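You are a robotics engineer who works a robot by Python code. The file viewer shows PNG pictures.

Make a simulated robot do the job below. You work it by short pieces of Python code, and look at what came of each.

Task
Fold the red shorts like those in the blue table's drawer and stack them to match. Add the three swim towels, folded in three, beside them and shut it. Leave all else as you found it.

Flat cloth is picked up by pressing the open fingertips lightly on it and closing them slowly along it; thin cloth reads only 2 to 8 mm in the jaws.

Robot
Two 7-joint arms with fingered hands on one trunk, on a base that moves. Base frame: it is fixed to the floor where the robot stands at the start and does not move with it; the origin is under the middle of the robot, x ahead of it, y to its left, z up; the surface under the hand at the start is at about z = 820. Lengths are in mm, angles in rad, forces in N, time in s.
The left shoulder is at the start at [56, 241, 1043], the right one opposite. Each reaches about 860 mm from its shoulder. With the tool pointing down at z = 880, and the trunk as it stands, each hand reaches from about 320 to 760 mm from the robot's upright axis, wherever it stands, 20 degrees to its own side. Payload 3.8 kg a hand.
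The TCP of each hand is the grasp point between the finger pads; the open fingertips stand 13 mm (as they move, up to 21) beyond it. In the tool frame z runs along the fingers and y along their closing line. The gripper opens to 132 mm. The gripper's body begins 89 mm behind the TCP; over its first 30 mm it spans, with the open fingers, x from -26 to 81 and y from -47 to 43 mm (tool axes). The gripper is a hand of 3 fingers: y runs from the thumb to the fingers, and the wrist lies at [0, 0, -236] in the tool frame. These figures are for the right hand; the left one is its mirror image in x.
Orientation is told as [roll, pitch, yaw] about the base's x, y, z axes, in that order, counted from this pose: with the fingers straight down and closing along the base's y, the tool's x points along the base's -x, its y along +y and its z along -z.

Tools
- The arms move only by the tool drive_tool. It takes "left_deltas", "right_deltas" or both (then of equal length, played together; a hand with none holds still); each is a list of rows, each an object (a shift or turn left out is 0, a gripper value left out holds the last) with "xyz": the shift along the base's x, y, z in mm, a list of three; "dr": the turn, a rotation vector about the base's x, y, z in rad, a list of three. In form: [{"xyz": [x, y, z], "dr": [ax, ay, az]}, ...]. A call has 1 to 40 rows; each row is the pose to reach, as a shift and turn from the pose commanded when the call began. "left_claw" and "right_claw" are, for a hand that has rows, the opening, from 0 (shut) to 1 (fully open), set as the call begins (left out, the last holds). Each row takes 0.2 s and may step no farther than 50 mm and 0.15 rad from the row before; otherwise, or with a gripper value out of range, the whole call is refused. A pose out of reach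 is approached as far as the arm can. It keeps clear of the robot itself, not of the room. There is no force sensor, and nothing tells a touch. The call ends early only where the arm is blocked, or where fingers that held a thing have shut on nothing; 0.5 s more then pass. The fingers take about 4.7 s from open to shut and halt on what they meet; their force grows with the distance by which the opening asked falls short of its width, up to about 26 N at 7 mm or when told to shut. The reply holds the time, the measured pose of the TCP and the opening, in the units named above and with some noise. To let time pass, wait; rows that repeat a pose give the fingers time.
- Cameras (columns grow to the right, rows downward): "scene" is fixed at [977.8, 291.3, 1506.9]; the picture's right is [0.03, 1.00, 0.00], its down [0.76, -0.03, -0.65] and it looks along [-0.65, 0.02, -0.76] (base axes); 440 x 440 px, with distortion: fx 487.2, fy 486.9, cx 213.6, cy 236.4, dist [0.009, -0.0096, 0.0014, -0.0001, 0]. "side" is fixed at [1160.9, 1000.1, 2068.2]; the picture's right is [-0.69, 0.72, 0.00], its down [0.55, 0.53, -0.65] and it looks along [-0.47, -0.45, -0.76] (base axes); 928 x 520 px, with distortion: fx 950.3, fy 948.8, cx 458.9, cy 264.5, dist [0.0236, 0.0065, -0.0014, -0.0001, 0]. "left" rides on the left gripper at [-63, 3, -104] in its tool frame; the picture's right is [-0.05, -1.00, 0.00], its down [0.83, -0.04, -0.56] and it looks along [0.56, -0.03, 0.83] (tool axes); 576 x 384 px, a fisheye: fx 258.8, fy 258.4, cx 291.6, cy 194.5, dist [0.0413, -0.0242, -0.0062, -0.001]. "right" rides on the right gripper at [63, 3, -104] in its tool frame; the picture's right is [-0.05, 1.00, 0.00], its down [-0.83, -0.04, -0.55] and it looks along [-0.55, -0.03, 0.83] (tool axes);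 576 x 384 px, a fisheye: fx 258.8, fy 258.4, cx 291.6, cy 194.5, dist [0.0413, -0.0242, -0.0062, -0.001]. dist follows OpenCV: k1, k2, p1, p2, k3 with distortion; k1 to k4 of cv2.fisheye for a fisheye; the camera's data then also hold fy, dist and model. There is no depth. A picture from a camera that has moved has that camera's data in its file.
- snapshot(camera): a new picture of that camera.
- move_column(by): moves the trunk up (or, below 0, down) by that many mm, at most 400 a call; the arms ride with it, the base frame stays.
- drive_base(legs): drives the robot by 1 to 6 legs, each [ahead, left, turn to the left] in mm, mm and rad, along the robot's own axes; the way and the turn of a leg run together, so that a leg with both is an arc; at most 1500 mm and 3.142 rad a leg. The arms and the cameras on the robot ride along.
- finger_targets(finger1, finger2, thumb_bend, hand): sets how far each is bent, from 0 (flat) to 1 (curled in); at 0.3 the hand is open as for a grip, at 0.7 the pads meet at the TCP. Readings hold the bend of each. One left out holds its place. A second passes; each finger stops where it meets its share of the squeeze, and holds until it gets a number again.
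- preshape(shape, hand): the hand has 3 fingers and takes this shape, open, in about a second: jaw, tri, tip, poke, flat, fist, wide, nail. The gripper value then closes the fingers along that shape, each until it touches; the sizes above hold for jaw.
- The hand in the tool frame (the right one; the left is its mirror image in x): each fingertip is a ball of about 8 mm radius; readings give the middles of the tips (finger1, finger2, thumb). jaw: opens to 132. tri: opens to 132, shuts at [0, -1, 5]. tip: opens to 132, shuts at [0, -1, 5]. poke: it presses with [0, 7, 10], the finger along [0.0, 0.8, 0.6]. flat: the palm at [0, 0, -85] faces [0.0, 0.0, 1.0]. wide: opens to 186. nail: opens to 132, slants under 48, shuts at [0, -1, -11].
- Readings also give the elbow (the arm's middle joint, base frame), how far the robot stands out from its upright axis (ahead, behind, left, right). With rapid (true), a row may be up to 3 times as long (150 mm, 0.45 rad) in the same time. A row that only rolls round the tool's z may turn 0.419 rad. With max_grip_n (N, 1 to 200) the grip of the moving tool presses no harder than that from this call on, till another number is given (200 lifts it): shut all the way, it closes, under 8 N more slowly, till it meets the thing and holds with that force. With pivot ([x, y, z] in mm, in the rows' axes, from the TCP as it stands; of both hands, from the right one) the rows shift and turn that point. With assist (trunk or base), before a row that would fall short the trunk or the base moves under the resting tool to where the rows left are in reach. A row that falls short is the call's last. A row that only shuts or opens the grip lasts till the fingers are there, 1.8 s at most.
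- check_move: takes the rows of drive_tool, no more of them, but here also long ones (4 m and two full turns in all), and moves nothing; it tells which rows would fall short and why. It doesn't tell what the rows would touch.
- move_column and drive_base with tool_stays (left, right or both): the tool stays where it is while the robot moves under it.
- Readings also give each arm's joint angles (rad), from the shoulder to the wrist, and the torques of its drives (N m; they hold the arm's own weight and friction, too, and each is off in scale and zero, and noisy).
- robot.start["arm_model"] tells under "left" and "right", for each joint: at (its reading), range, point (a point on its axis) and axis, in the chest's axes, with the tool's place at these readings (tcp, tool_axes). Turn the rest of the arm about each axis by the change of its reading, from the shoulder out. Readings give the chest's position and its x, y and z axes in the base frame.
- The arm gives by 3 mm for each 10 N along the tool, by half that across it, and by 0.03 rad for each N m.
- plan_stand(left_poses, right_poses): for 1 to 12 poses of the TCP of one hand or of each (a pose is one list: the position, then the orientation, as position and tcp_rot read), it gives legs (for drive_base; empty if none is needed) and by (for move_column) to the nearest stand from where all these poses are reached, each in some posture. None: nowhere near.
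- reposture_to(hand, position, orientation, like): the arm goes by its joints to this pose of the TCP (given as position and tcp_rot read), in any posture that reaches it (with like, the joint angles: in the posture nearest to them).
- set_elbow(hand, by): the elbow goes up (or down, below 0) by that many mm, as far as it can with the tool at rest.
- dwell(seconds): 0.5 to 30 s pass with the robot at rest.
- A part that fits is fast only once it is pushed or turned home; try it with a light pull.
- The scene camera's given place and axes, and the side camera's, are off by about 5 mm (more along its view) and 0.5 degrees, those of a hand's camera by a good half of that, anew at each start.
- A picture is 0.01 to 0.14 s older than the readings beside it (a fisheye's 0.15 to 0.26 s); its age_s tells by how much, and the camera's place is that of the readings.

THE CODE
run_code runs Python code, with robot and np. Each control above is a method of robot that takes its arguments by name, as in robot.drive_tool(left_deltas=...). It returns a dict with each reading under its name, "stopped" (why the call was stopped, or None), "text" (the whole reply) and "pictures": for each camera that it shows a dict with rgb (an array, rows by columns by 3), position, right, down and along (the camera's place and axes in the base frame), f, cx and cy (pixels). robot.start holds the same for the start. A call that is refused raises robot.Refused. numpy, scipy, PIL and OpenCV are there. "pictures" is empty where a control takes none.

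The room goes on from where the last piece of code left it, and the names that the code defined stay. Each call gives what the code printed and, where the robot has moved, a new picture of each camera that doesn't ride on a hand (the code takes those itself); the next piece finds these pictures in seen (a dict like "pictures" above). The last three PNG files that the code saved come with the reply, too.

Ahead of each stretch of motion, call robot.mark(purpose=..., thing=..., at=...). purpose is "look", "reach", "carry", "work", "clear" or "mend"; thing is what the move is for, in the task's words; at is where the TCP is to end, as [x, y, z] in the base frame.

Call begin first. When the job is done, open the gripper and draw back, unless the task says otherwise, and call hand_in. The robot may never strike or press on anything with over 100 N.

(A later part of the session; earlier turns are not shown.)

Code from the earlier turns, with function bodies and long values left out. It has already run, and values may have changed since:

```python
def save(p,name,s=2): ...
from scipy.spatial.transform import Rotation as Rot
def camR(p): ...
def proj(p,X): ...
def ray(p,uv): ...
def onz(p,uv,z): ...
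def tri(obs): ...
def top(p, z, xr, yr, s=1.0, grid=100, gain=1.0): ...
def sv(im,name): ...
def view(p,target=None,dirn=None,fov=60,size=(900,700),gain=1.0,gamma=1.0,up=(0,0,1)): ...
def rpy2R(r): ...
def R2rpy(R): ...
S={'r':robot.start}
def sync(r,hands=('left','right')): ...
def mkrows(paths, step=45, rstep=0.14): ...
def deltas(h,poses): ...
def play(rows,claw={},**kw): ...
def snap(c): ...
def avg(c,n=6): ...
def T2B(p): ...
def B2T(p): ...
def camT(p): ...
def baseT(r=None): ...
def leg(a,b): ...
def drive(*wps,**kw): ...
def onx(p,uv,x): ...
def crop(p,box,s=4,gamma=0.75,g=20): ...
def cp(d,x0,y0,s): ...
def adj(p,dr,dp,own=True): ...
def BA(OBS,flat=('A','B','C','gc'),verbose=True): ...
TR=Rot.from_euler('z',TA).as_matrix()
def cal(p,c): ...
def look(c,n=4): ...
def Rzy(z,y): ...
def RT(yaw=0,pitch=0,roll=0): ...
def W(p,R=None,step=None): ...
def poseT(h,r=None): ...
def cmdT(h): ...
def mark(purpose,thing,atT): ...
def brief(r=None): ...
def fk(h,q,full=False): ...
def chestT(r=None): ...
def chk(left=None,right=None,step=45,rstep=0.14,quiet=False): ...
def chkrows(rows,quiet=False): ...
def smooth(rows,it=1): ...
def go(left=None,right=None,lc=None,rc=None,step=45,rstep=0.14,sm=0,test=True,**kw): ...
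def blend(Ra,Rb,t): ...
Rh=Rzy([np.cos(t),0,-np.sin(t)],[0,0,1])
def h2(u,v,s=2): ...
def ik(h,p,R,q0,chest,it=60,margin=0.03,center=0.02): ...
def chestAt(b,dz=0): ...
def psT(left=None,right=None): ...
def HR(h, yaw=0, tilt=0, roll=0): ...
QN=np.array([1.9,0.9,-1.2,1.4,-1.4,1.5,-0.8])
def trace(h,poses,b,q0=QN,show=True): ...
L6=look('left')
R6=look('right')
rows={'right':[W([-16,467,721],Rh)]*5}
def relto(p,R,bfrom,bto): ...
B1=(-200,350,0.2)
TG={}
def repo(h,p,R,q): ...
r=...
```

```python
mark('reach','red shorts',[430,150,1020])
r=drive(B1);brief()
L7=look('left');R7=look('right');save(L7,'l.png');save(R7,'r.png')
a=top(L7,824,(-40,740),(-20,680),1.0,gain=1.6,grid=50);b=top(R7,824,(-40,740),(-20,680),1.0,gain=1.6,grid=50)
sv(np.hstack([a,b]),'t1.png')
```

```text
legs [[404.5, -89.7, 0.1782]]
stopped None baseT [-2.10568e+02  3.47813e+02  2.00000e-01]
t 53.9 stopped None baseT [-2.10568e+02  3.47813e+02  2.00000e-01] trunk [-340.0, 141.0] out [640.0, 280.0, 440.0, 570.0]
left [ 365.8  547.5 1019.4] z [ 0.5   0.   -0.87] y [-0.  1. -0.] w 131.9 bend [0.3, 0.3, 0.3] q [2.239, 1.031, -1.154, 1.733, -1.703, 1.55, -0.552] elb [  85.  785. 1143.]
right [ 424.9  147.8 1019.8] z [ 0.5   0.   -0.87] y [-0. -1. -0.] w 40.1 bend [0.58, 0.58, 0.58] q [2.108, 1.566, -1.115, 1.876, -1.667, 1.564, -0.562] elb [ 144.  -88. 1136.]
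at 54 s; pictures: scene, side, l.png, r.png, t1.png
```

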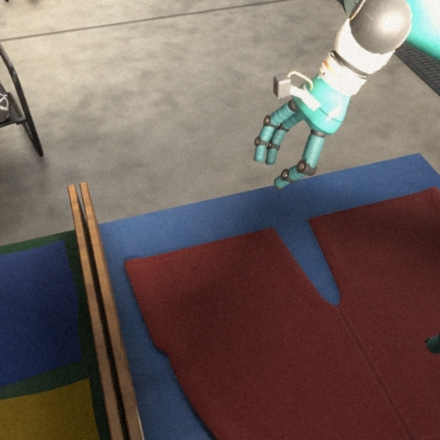

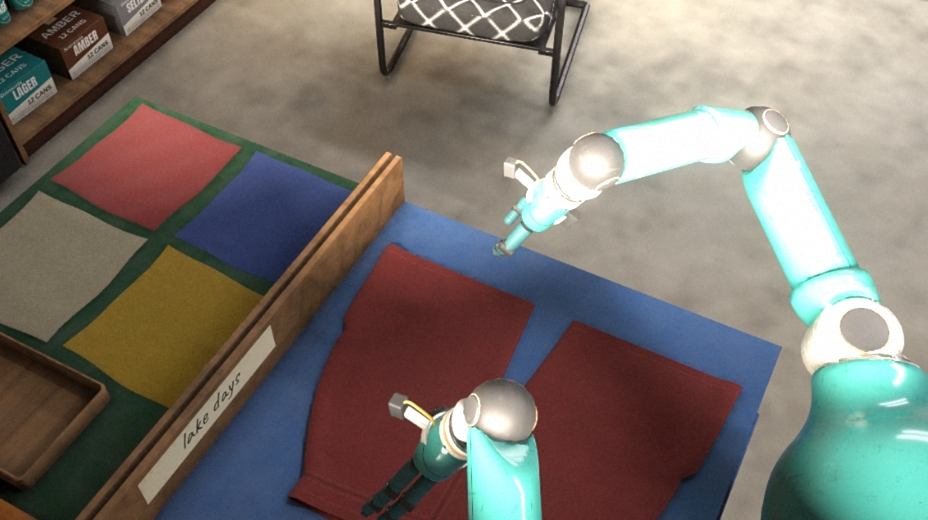

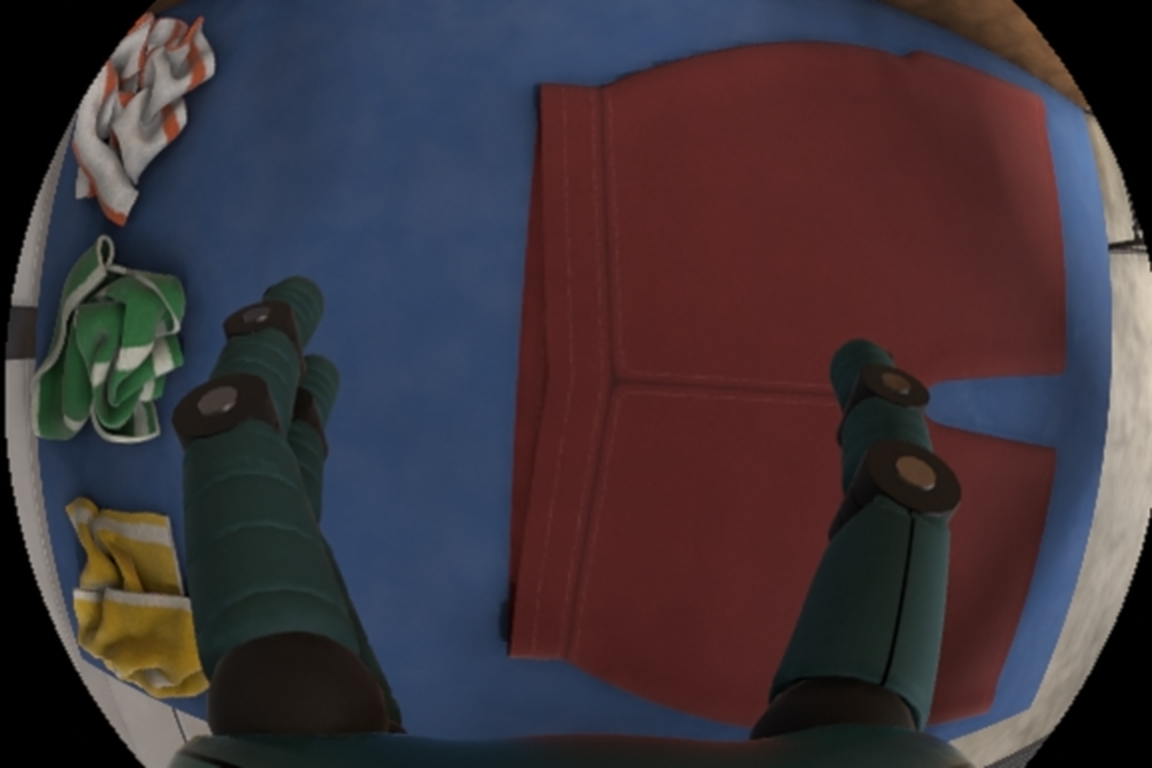

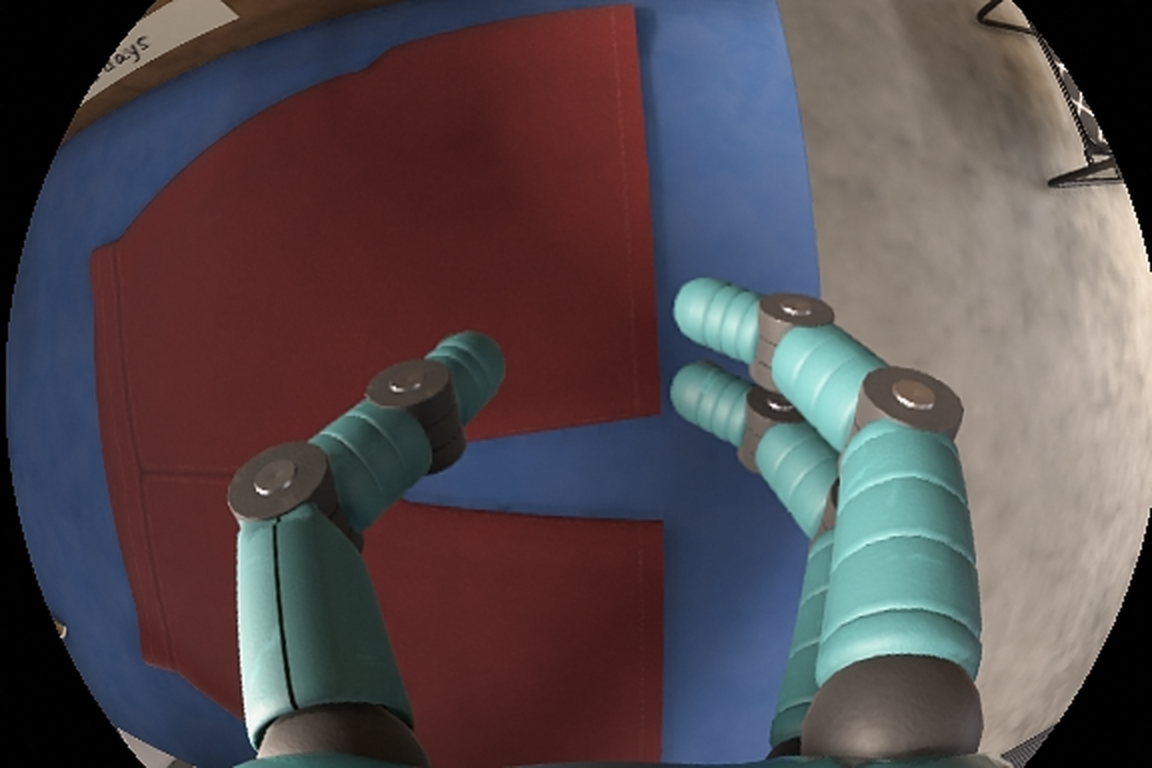

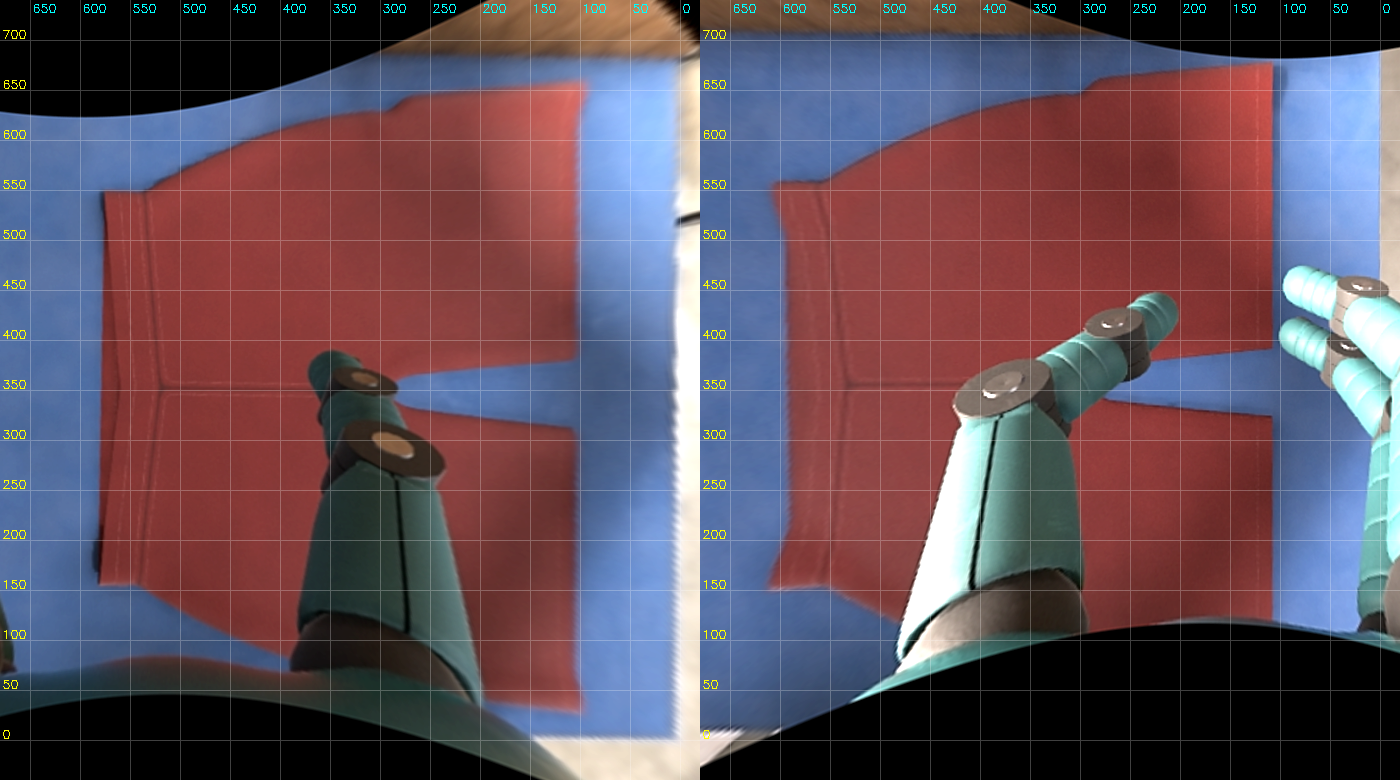

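```python
def tips(h,w):
    s=1 if h=='right' else -1
    return np.array([[12*s,w/2+7,5],[-12*s,w/2+7,5],[0,-(w/2+9),4]],float)
def level(h,yaw,tilt,w):
    best=None
    for ro in np.arange(-15,15,0.1):
        R=HR(h,yaw,tilt,ro);z=(tips(h,w)@R.T)[:,2];e=abs(min(z[:2])-z[2])
        if best is None or e<best[0]:best=(e,R,ro,z.min()-8)
    return best[1],best[3]
def tipsT(h,r=None):
    r=r or S['r'];p,R=poseT(h,r);return np.array(r[h+'_fingertips'])@R.T+p
RR1,dzr=level('right',0,28,46);RL1,dzl=level('left',0,20,46);print(dzr,dzl)
mark('reach','red shorts',[642,146,872])
r=go(left=[W([490,545,940],RL1),W([524,542,872],RL1)],right=[W([590,146,950],RR1),W([642,146,872],RR1)],lc=0.35,rc=0.35,sm=1);brief()
L8=look('left');R8=look('right');save(L8,'l.png');save(R8,'r.png')
print(tipsT('left'),tipsT('right'))
a=top(L8,826,(440,620),(450,650),3.0,gain=1.6,grid=20);b=top(R8,826,(540,720),(50,250),3.0,gain=1.6,grid=20)
sv(np.hstack([a,b]),'t1.png')
```

```text
-14.857496651094905 -14.36816346813031
t 55.7 stopped None baseT [-2.10156e+02  3.47801e+02  2.00000e-01] trunk [-340.0, 141.0] out [820.0, 280.0, 300.0, 420.0]
left [523.5 542.5 872. ] z [ 0.34  0.08 -0.94] y [-0.    1.    0.08] w 50.8 bend [0.56, 0.56, 0.53] q [2.149, 0.44, -1.297, 0.606, -1.768, 1.36, -1.133] elb [ 161.  623. 1071.]
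right [641.2 146.5 871.9] z [ 0.47 -0.09 -0.88] y [-0.   -0.99  0.11] w 45.7 bend [0.56, 0.56, 0.56] q [1.974, 0.93, -1.23, 0.716, -1.88, 1.237, -1.131] elb [ 248.   74. 1060.]
[[536.51259453 574.08362394 874.33024708]
 [513.75645906 573.74608575 865.75269691]
 [525.14706334 505.76251046 865.45668219]] [[653.74200143 115.63947772 875.83179221]
 [633.39872881 114.95740165 865.32960047]
 [643.07414268 177.65661395 864.97584438]]
at 56 s; pictures: scene, side, l.png, r.png, t1.png
```

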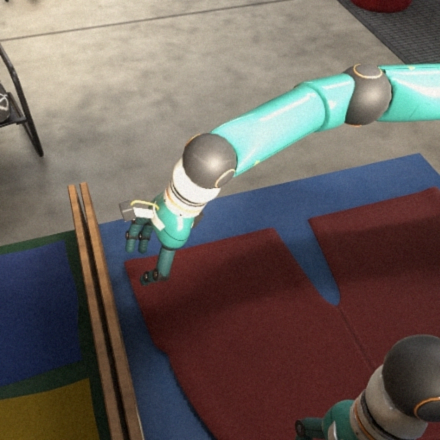

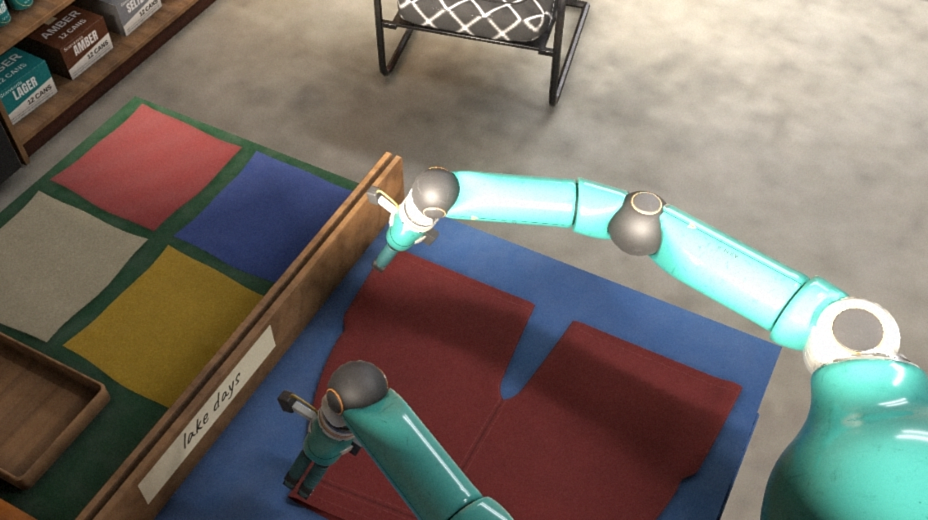

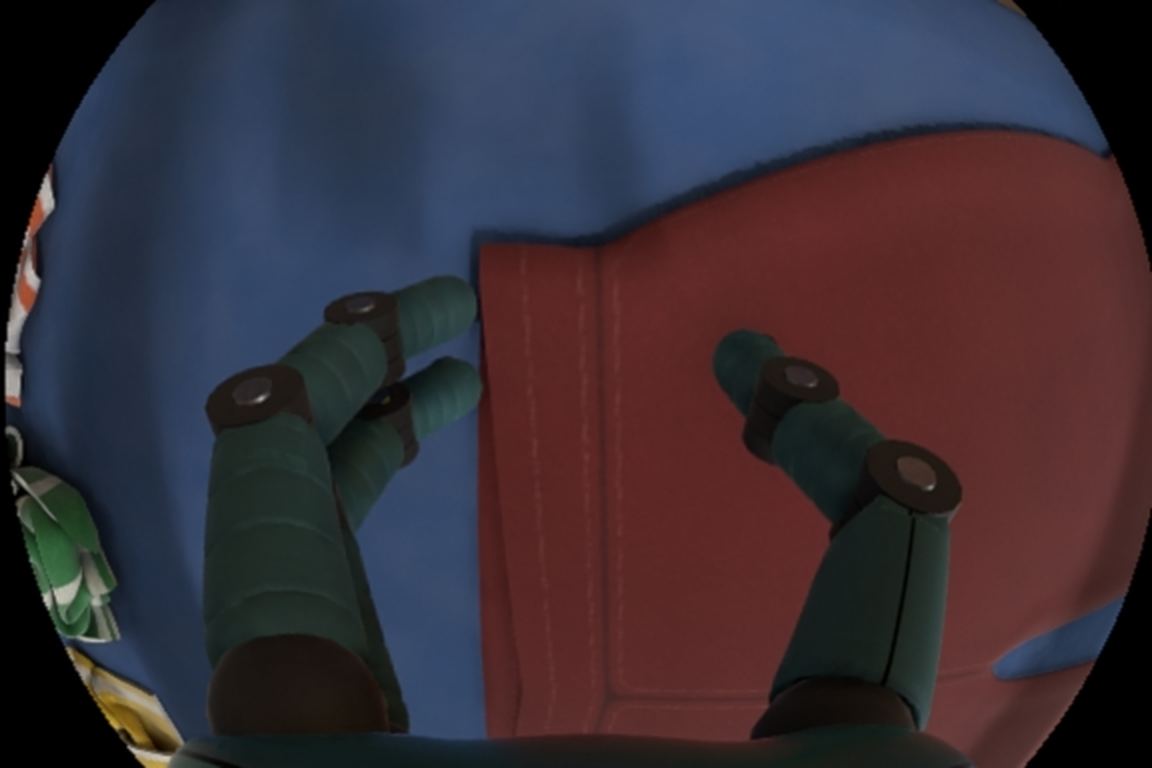

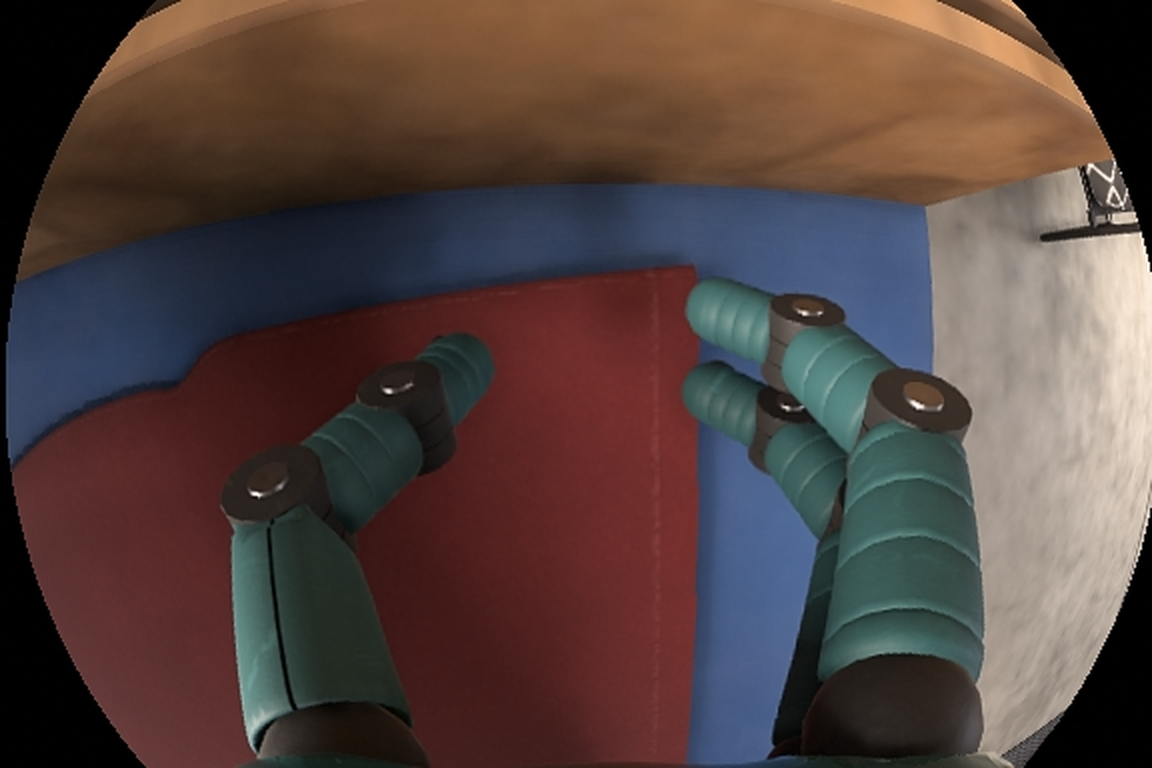

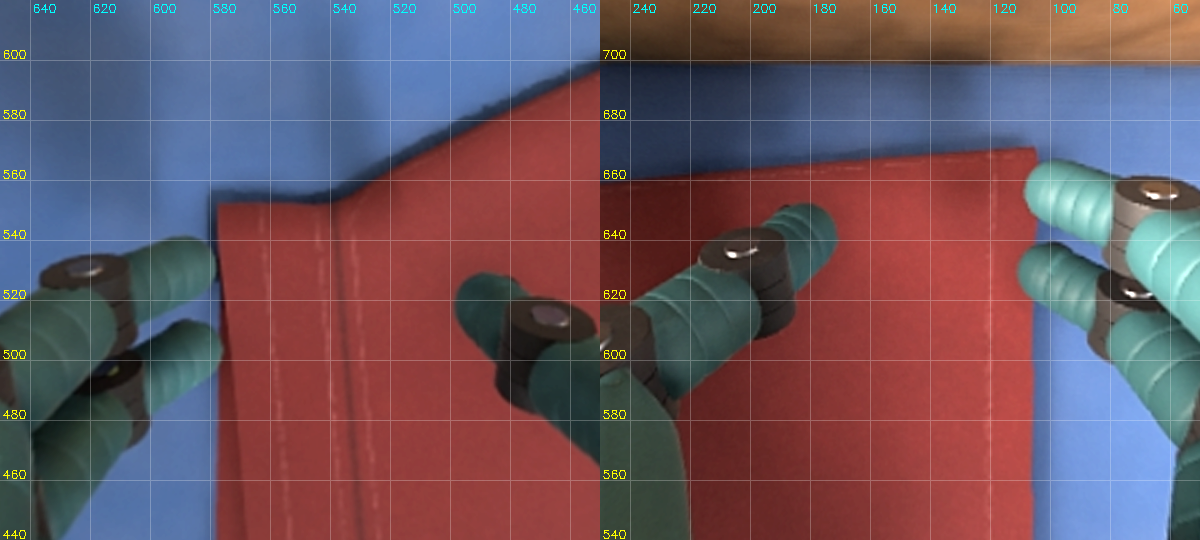

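```python
def contact(hands=('left','right')):
    r=S['r']
    for h in hands:
        p,R=poseT(h);c,Rc=cmdT(h)
        print(h,'err',(p-c).round(1),'rot',Rot.from_matrix(R@Rc.T).as_rotvec().round(3),'tipz',(tipsT(h)[:,2]-8).round(1),'tips',r[h+'_fingertips'],'w',r[h+'_width'],'tau',r[h+'_joint torques'])
contact()
mark('reach','red shorts',[648,146,835])
r=go(left=[W([530,537,846],RL1,15),W([530,537,835],RL1,6)],right=[W([648,146,846],RR1,15),W([648,146,835],RR1,6)]);contact()
L9=look('left',2);R9=look('right',2);save(L9,'l.png');save(R9,'r.png')
```

```text
left err [-0.5  0.5  0. ] rot [-0.001 -0.001  0.001] tipz [866.3 857.8 857.5] tips [[-12.2, 31.7, 4.7], [12.1, 30.7, 4.9], [-0.3, -37.1, 3.9]] w 50.8 tau [19.04, 5.57, 3.45, 0.23, -0.32, -0.35, 0.08]
right err [-0.8  0.5 -0.1] rot [-0.001  0.003 -0.002] tipz [867.8 857.3 857. ] tips [[11.4, 31.1, 5.3], [-11.5, 30.7, 5.1], [-0.1, -31.7, 4.0]] w 45.7 tau [13.1, 4.73, 5.03, 0.64, -0.45, -0.53, 0.0]
left err [-0.8  0.5  0.3] rot [-0.002 -0.003  0.002] tipz [829.6 821.  820.8] tips [[-12.2, 31.7, 4.7], [12.1, 30.7, 4.9], [0.6, -31.7, 4.0]] w 45.8 tau [19.64, 4.56, 3.59, -0.14, -0.12, -0.3, -0.05]
right err [-0.1  0.6  5.1] rot [ 0.005 -0.004 -0.002] tipz [835.9 825.  825.5] tips [[11.4, 31.1, 5.3], [-12.2, 32.1, 5.2], [0.5, -31.0, 4.3]] w 45.5 tau [9.76, 3.8, 3.22, 0.72, 0.08, 0.31, -0.22]
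at 57 s; pictures: scene, side, l.png, r.png
```

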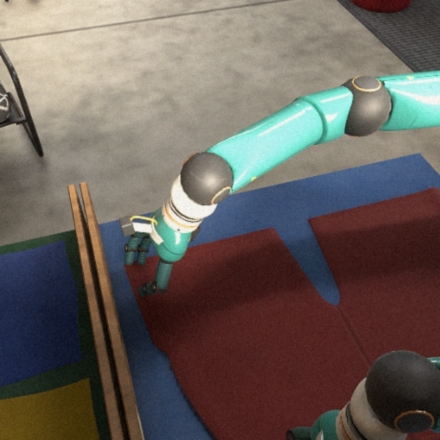

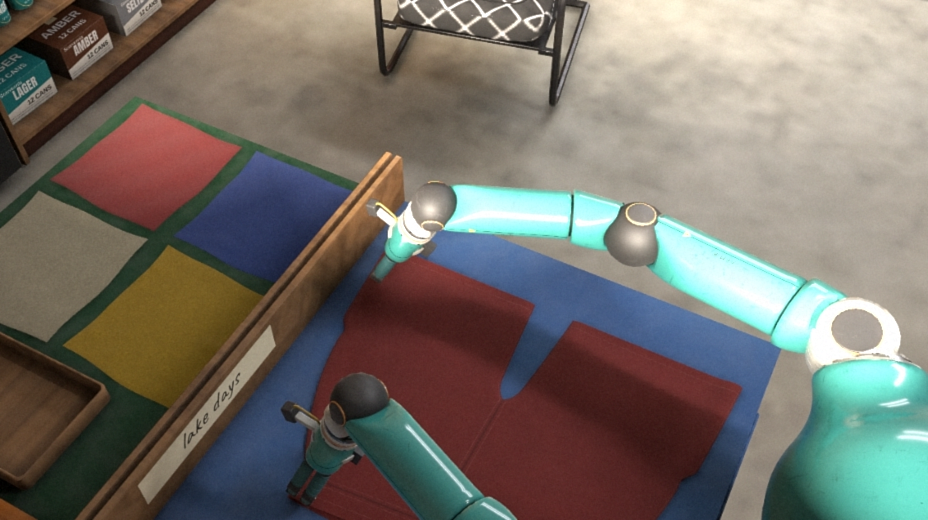

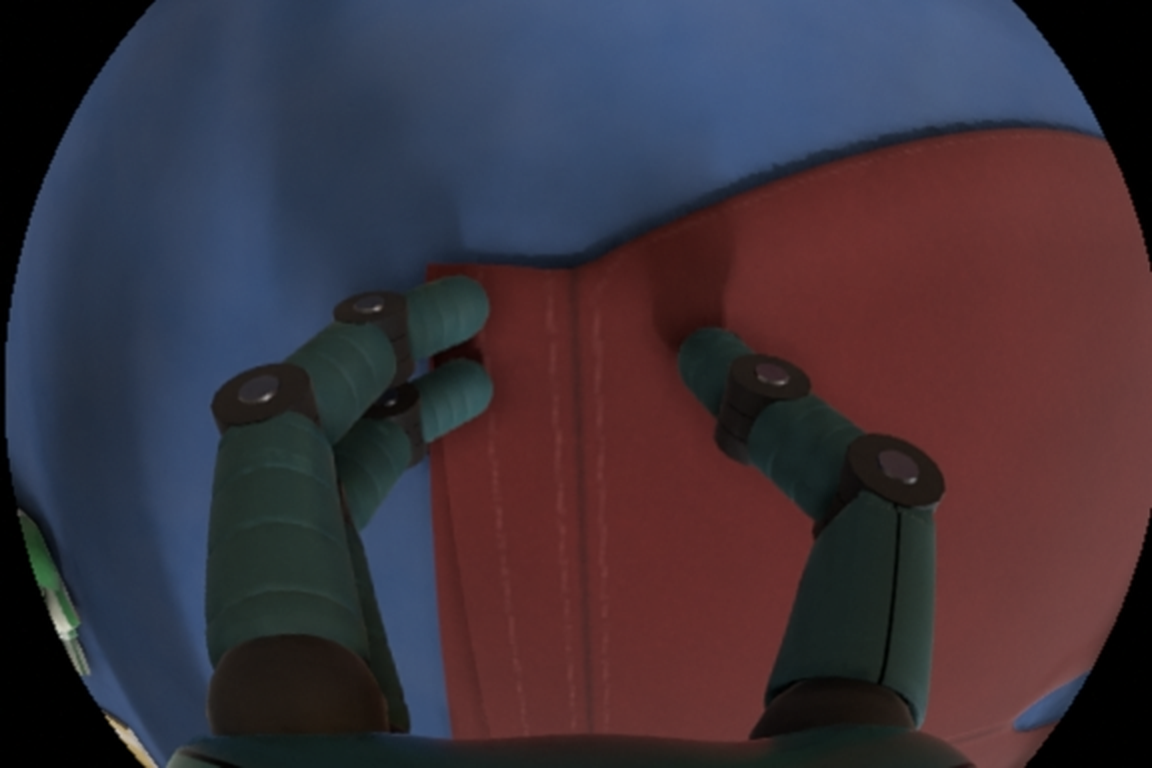

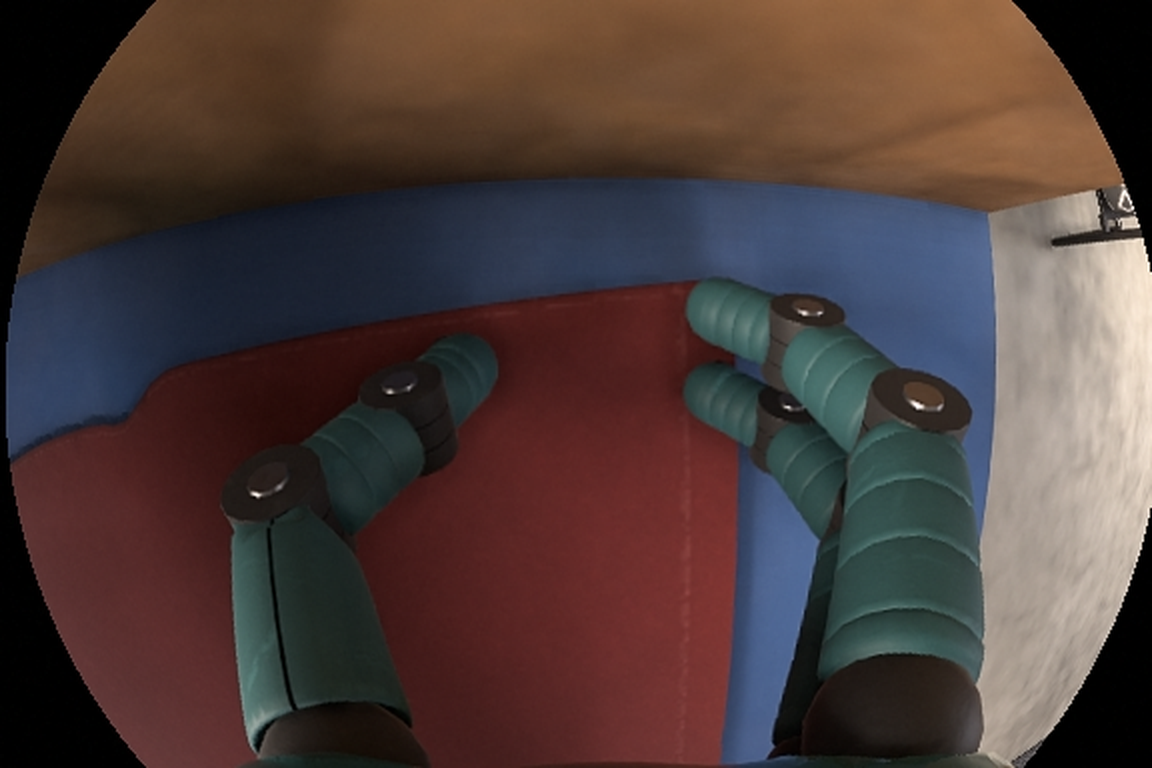

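```python
r=go(left=[W([530,537,830],RL1,6)]);contact(['left'])
e=poseT('left')[0][2]-cmdT('left')[0][2]
zl=830
if e<2.5:
    zl=830-(3.5-e);r=go(left=[W([530,537,zl],RL1,6)]);contact(['left'])
rows={'left':[W([530,537-20*min(1,i/8),zl],RL1) for i in range(1,11)],'right':[W([648,146+20*min(1,i/8),836],RR1) for i in range(1,11)]}
r=play(rows,{'left':0,'right':0});contact()
L9=look('left',2);R9=look('right',2);save(L9,'l.png');save(R9,'r.png')
```

```text
left err [-0.4 -0.1  0.9] rot [-0.    -0.003  0.003] tipz [825.3 816.7 816.4] tips [[-12.2, 31.7, 4.7], [12.1, 30.7, 4.9], [0.6, -31.7, 4.0]] w 46.0 tau [17.83, 3.96, 2.95, 0.09, -0.09, -0.15, 0.0]
left err [-0.3  0.1  3.5] rot [-0.    -0.004  0.003] tipz [825.3 816.7 816.4] tips [[-12.2, 31.7, 4.7], [12.1, 30.7, 4.9], [0.6, -31.7, 4.0]] w 45.7 tau [15.64, 3.54, 2.33, -0.16, -0.05, -0.08, -0.01]
left err [-1.2 -0.7  2.6] rot [ 0.003 -0.003 -0.002] tipz [819.5 817.1 817.2] tips [[-11.5, 5.5, 7.4], [12.4, 30.4, 3.5], [0.3, -5.8, 4.5]] w 4.7 tau [15.79, 4.69, 2.6, -0.09, 0.02, -0.17, 0.01]
right err [-0.8 -0.3  2.5] rot [-0.003 -0.001 -0.003] tipz [831.9 824.2 827.2] tips [[12.0, 5.2, 5.4], [-12.0, 10.9, 2.1], [0.3, -5.6, 3.2]] w 1.3 tau [12.84, 4.14, 4.73, 0.45, 0.06, -0.35, -0.04]
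at 62 s; pictures: scene, side, l.png, r.png
```

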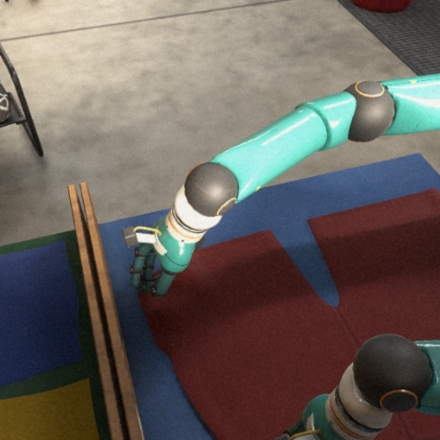

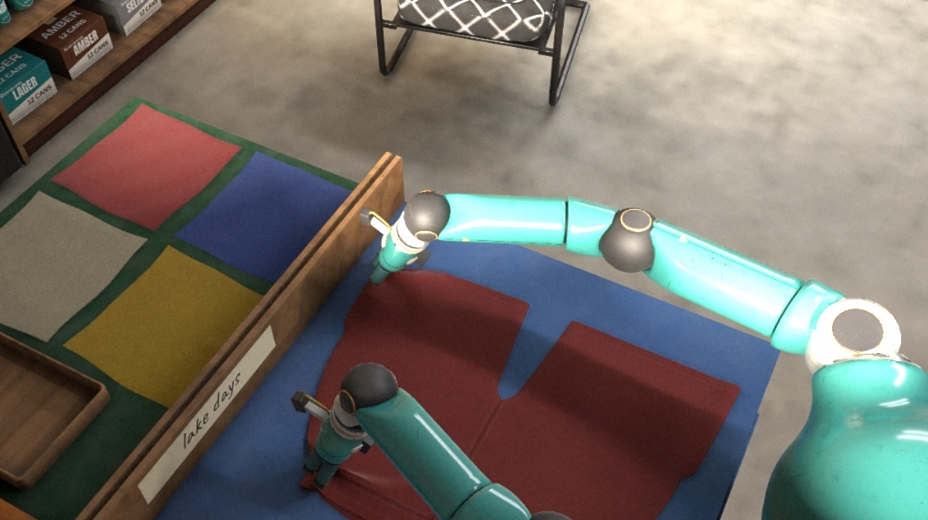

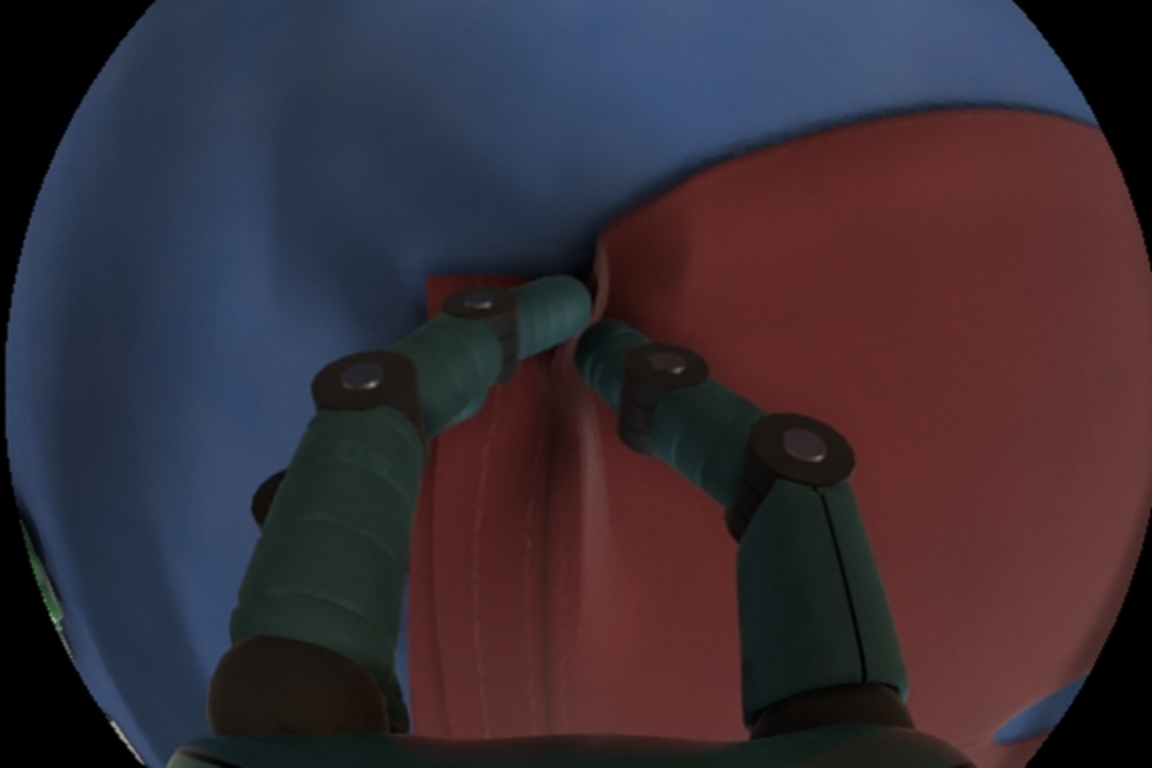

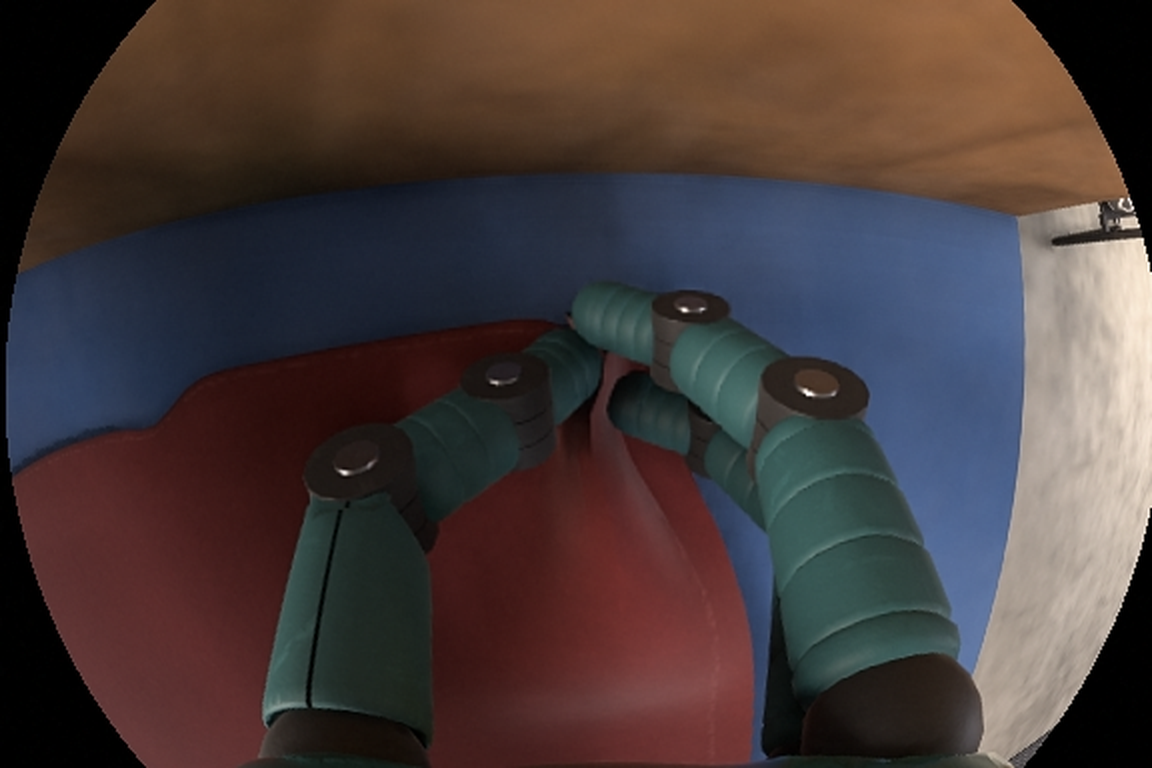

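```python
def arc1(th):
    t=th/180.;c,s=np.cos(np.radians(th)),np.sin(np.radians(th))
    Rr=blend(RR1,HR('right',0,-35),t);Rl=blend(RL1,HR('left',0,-35),t)
    return W([350.5+179.5*c,517,829+172*s+12*t],Rl),W([350.5+297.5*c,166,836+286*s+6*t],Rr)
ths=[3,7,13,20,28,36,44,52,60,68,76,84,92]
rows={'left':[arc1(t)[0] for t in ths],'right':[arc1(t)[1] for t in ths]}
ths2=ths+[100,108,116,124,132,140,148,156,164,170,175,180]
chkrows({'left':[arc1(t)[0] for t in ths2],'right':[arc1(t)[1] for t in ths2]})
if chkrows(rows):
    mark('work','red shorts',[340,166,1125])
    r=play(rows);brief();contact()
    L9=look('left',2);R9=look('right',2);save(L9,'l.png');save(R9,'r.png')
```

```text
25 rows: left hand would fall short: row 2, 3, 4, 5, 6, 7, 8 (row 2: the arm is stretched; short by 4.0 mm and 0.0 rad; another posture of the arm reaches the last pose) | right hand would fall short: row 5, 6 (row 5: the arm is stretched; short by 30.0 mm and 0.035 rad; another posture of the arm reaches the last pose)
13 rows: left hand would fall short: row 2, 3, 4, 5, 6, 7, 8 (row 2: the arm is stretched; short by 4.0 mm and 0.0 rad; another posture of the arm reaches the last pose) | right hand would fall short: row 5, 6 (row 5: the arm is stretched; short by 30.0 mm and 0.035 rad; another posture of the arm reaches the last pose)
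at 62 s; pictures: scene, side
```

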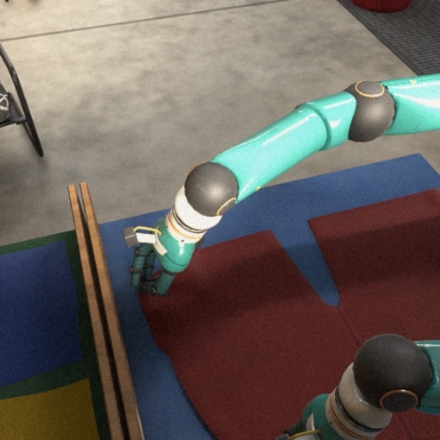

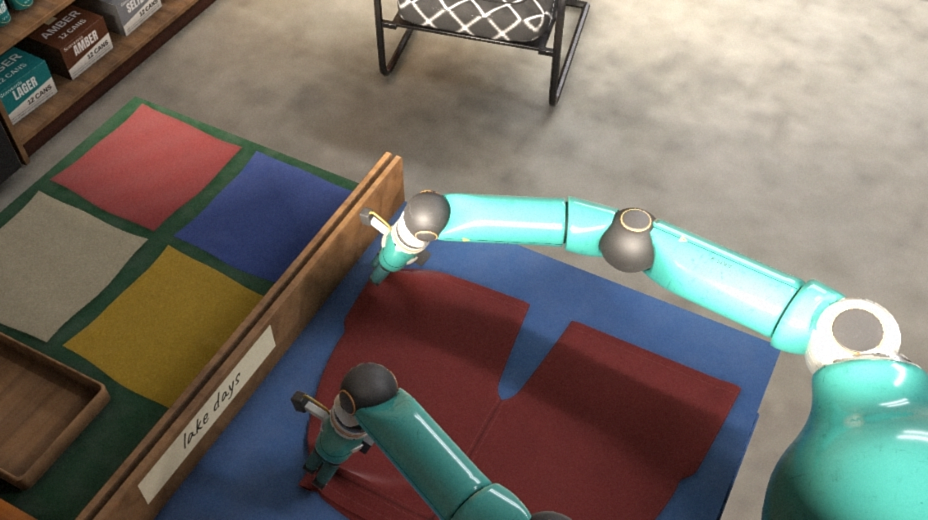

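```python
def arc1(th):
    t=np.clip((th-45)/130.,0,1);c,s=np.cos(np.radians(th)),np.sin(np.radians(th))
    k=1-0.12*max(0,np.sin(np.radians(2*th)))
    Rr=blend(RR1,HR('right',0,-35),t);Rl=blend(RL1,HR('left',0,-35),t)
    return W([350.5+179.5*c*k,517,829+172*s+12*th/180],Rl),W([350.5+297.5*c*k,166,836+286*s+6*th/180],Rr)
rows={'left':[arc1(t)[0] for t in ths],'right':[arc1(t)[1] for t in ths]}
ok=chkrows({'left':[arc1(t)[0] for t in ths2],'right':[arc1(t)[1] for t in ths2]})
if chkrows(rows):
    mark('work','red shorts',[340,166,1125])
    r=play(rows);brief();contact()
    L9=look('left',2);R9=look('right',2);save(L9,'l.png');save(R9,'r.png')
```

```text
25 rows: every row is in reach
13 rows: every row is in reach
t 66.3 stopped None baseT [-2.10252e+02  3.47829e+02  2.00000e-01] trunk [-340.0, 141.0] out [660.0, 280.0, 340.0, 510.0]
left [ 343.5  517.5 1007.4] z [ 0.01  0.05 -1.  ] y [0.01 1.   0.05] w 0.0 bend [0.7, 0.67, 0.7] q [2.377, 0.745, -1.314, 1.194, -1.326, 1.841, -0.777] elb [ 125.  696. 1165.]
right [ 340.   166.1 1124.5] z [ 0.09 -0.06 -0.99] y [ 0.01 -1.    0.07] w 0.7 bend [0.71, 0.7, 0.71] q [2.658, 1.361, -1.478, 1.494, -1.192, 2.009, -0.646] elb [ 152.  -25. 1220.]
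left err [-0.7  0.5  0.4] rot [-0.002 -0.003 -0.005] tipz [993.2 997.8 996.6] tips [[-12.0, 7.3, 6.6], [11.6, 13.9, 2.3], [-0.5, -0.4, 2.8]] w 0.0 tau [16.68, 4.86, 5.55, -1.12, -0.25, 0.27, 0.04]
right err [-0.1  0.1 -0.4] rot [ 0.002 -0.002 -0.   ] tipz [1112.6 1114.5 1113. ] tips [[12.0, 5.2, 5.4], [-11.5, 9.6, 1.6], [0.3, -5.6, 3.2]] w 0.7 tau [8.62, -0.71, 6.85, -2.16, -0.26, 0.19, -0.11]
at 67 s; pictures: scene, side, l.png, r.png
```

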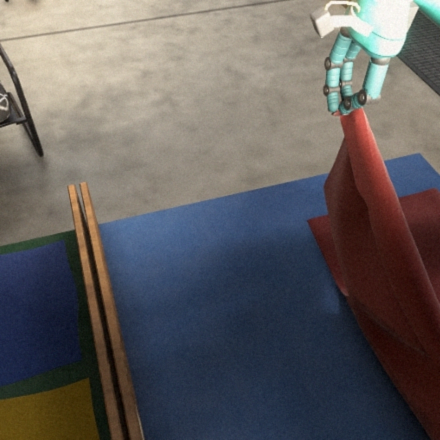

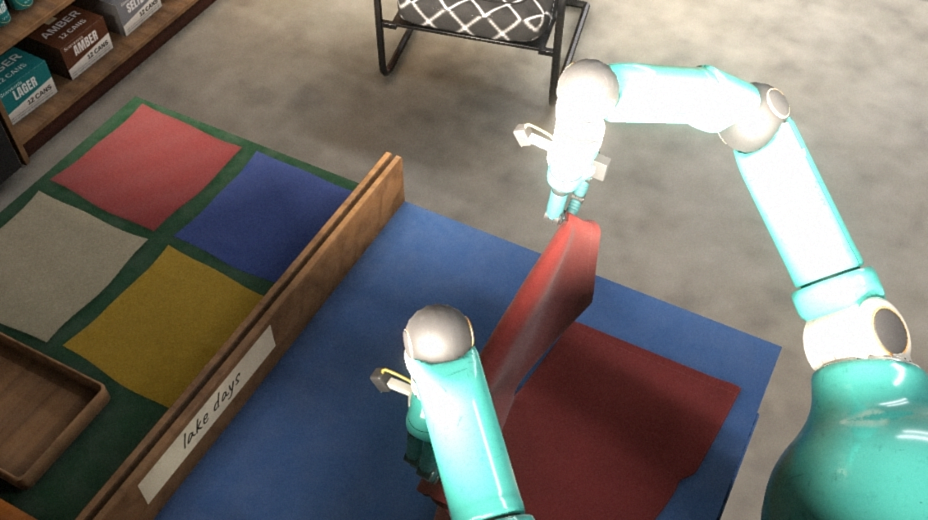

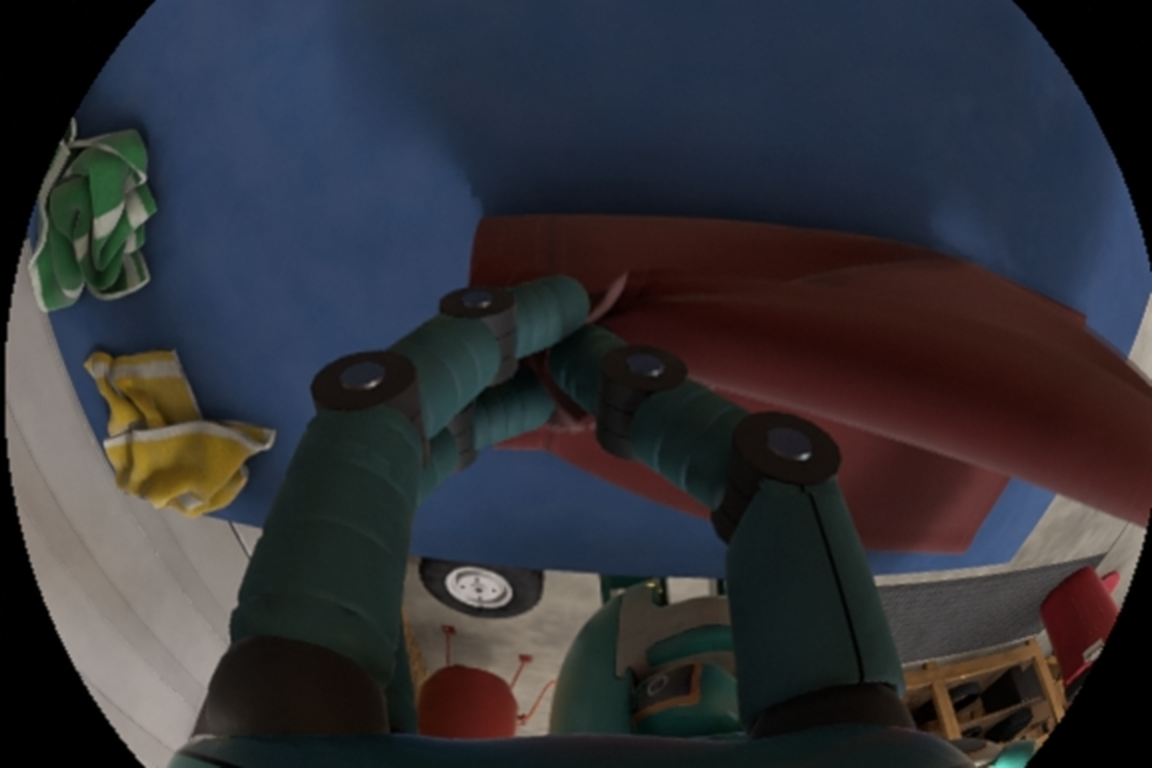

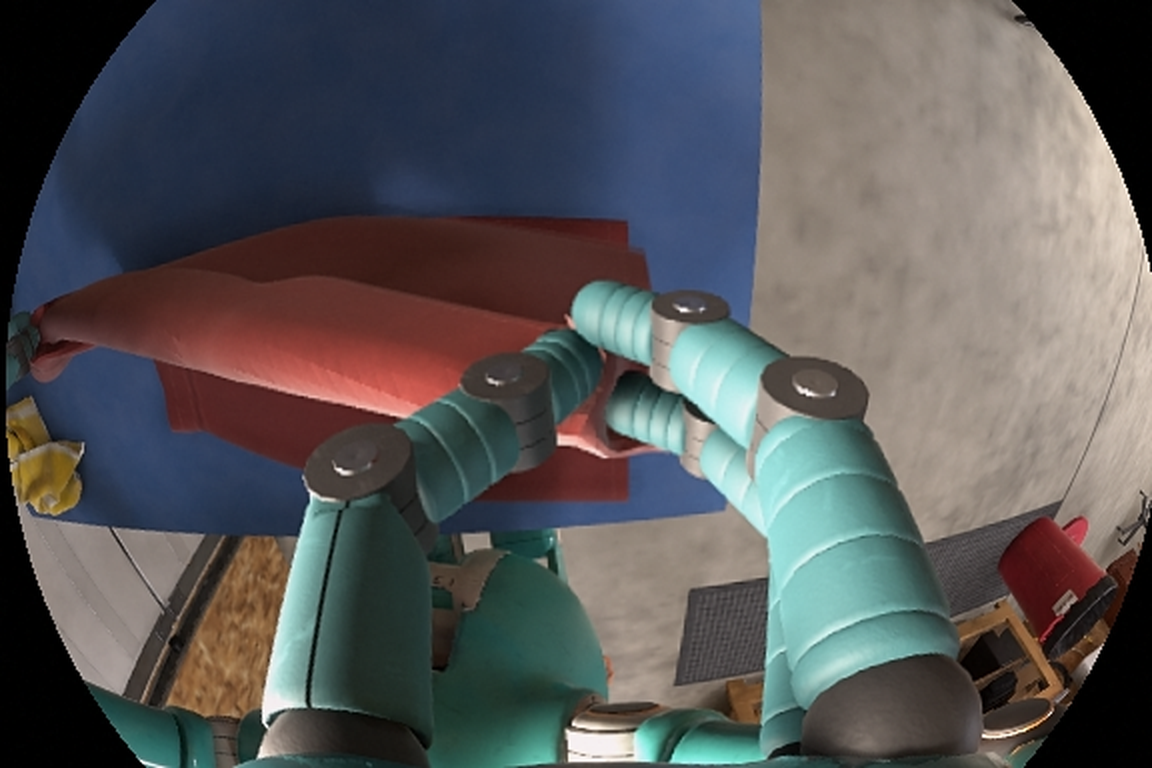

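```python
def arc1(th):
    c,s=np.cos(np.radians(th)),np.sin(np.radians(th));tl=np.interp(th,[92,112,175],[4,40,68])
    return W([350.5+176*c,517,829+172*s+16*th/180],HR('left',0,tl)),W([350.5+293*c,166,836+286*s+9*th/180],HR('right',0,tl))
B2=(-480,350,0.0)
for h,i in (('left',0),('right',1)):
    trace(h,[(B2T(arc1(t)[i][0]),TR.T@arc1(t)[i][1]) for t in (112,135,160,180)],B2,q0=S['r'][h+'_joint angles'])
ths=[96,100,104,108,112]
rows={'left':[arc1(t)[0] for t in ths],'right':[arc1(t)[1] for t in ths]}
if chkrows(rows):
    mark('work','red shorts',[241,166,1107])
    r=play(rows)
    r=drive(B2,tool_stays='both');brief()
```

```text
left [285. 517. 998.] [ 2.25  0.98 -1.39  1.27 -1.85  1.22 -0.72] 0.0 0.0
   left [226. 517. 963.] [ 2.17  1.18 -1.45  1.78 -2.17  1.16 -0.29] 0.0 0.0
   left [185. 517. 902.] [ 2.01  1.22 -1.52  2.08 -2.65  1.22  0.08] 0.1 0.0
   left [175. 517. 845.] [ 2.58  0.8  -2.54  2.07 -2.83  1.14  1.  ] 1.5 0.06
   right [ 241.  166. 1107.] [ 2.48  1.08 -1.46  1.31 -1.67  1.35 -0.78] 0.0 0.0
   right [ 143.  166. 1045.] [ 2.41  1.38 -1.47  2.04 -1.97  1.29 -0.28] 0.0 0.0
   right [ 75. 166. 942.] [ 1.55  1.3  -0.84  2.48 -2.59  1.6  -0.12] 0.2 0.001
   right [ 58. 166. 845.] [ 2.6   0.82 -2.54  2.45 -2.83  1.52  1.1 ] 10.1 0.093
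5 rows: every row is in reach
Traceback (most recent call last):
  File "code35", line 12, in <module>
    r=play(rows)
  File "code5", line 42, in play
    r=robot.drive_tool(**a,**kw);S['r']=r
Refused: row 1 steps farther than a row can; nothing moved
at 68 s; pictures: scene, side
```

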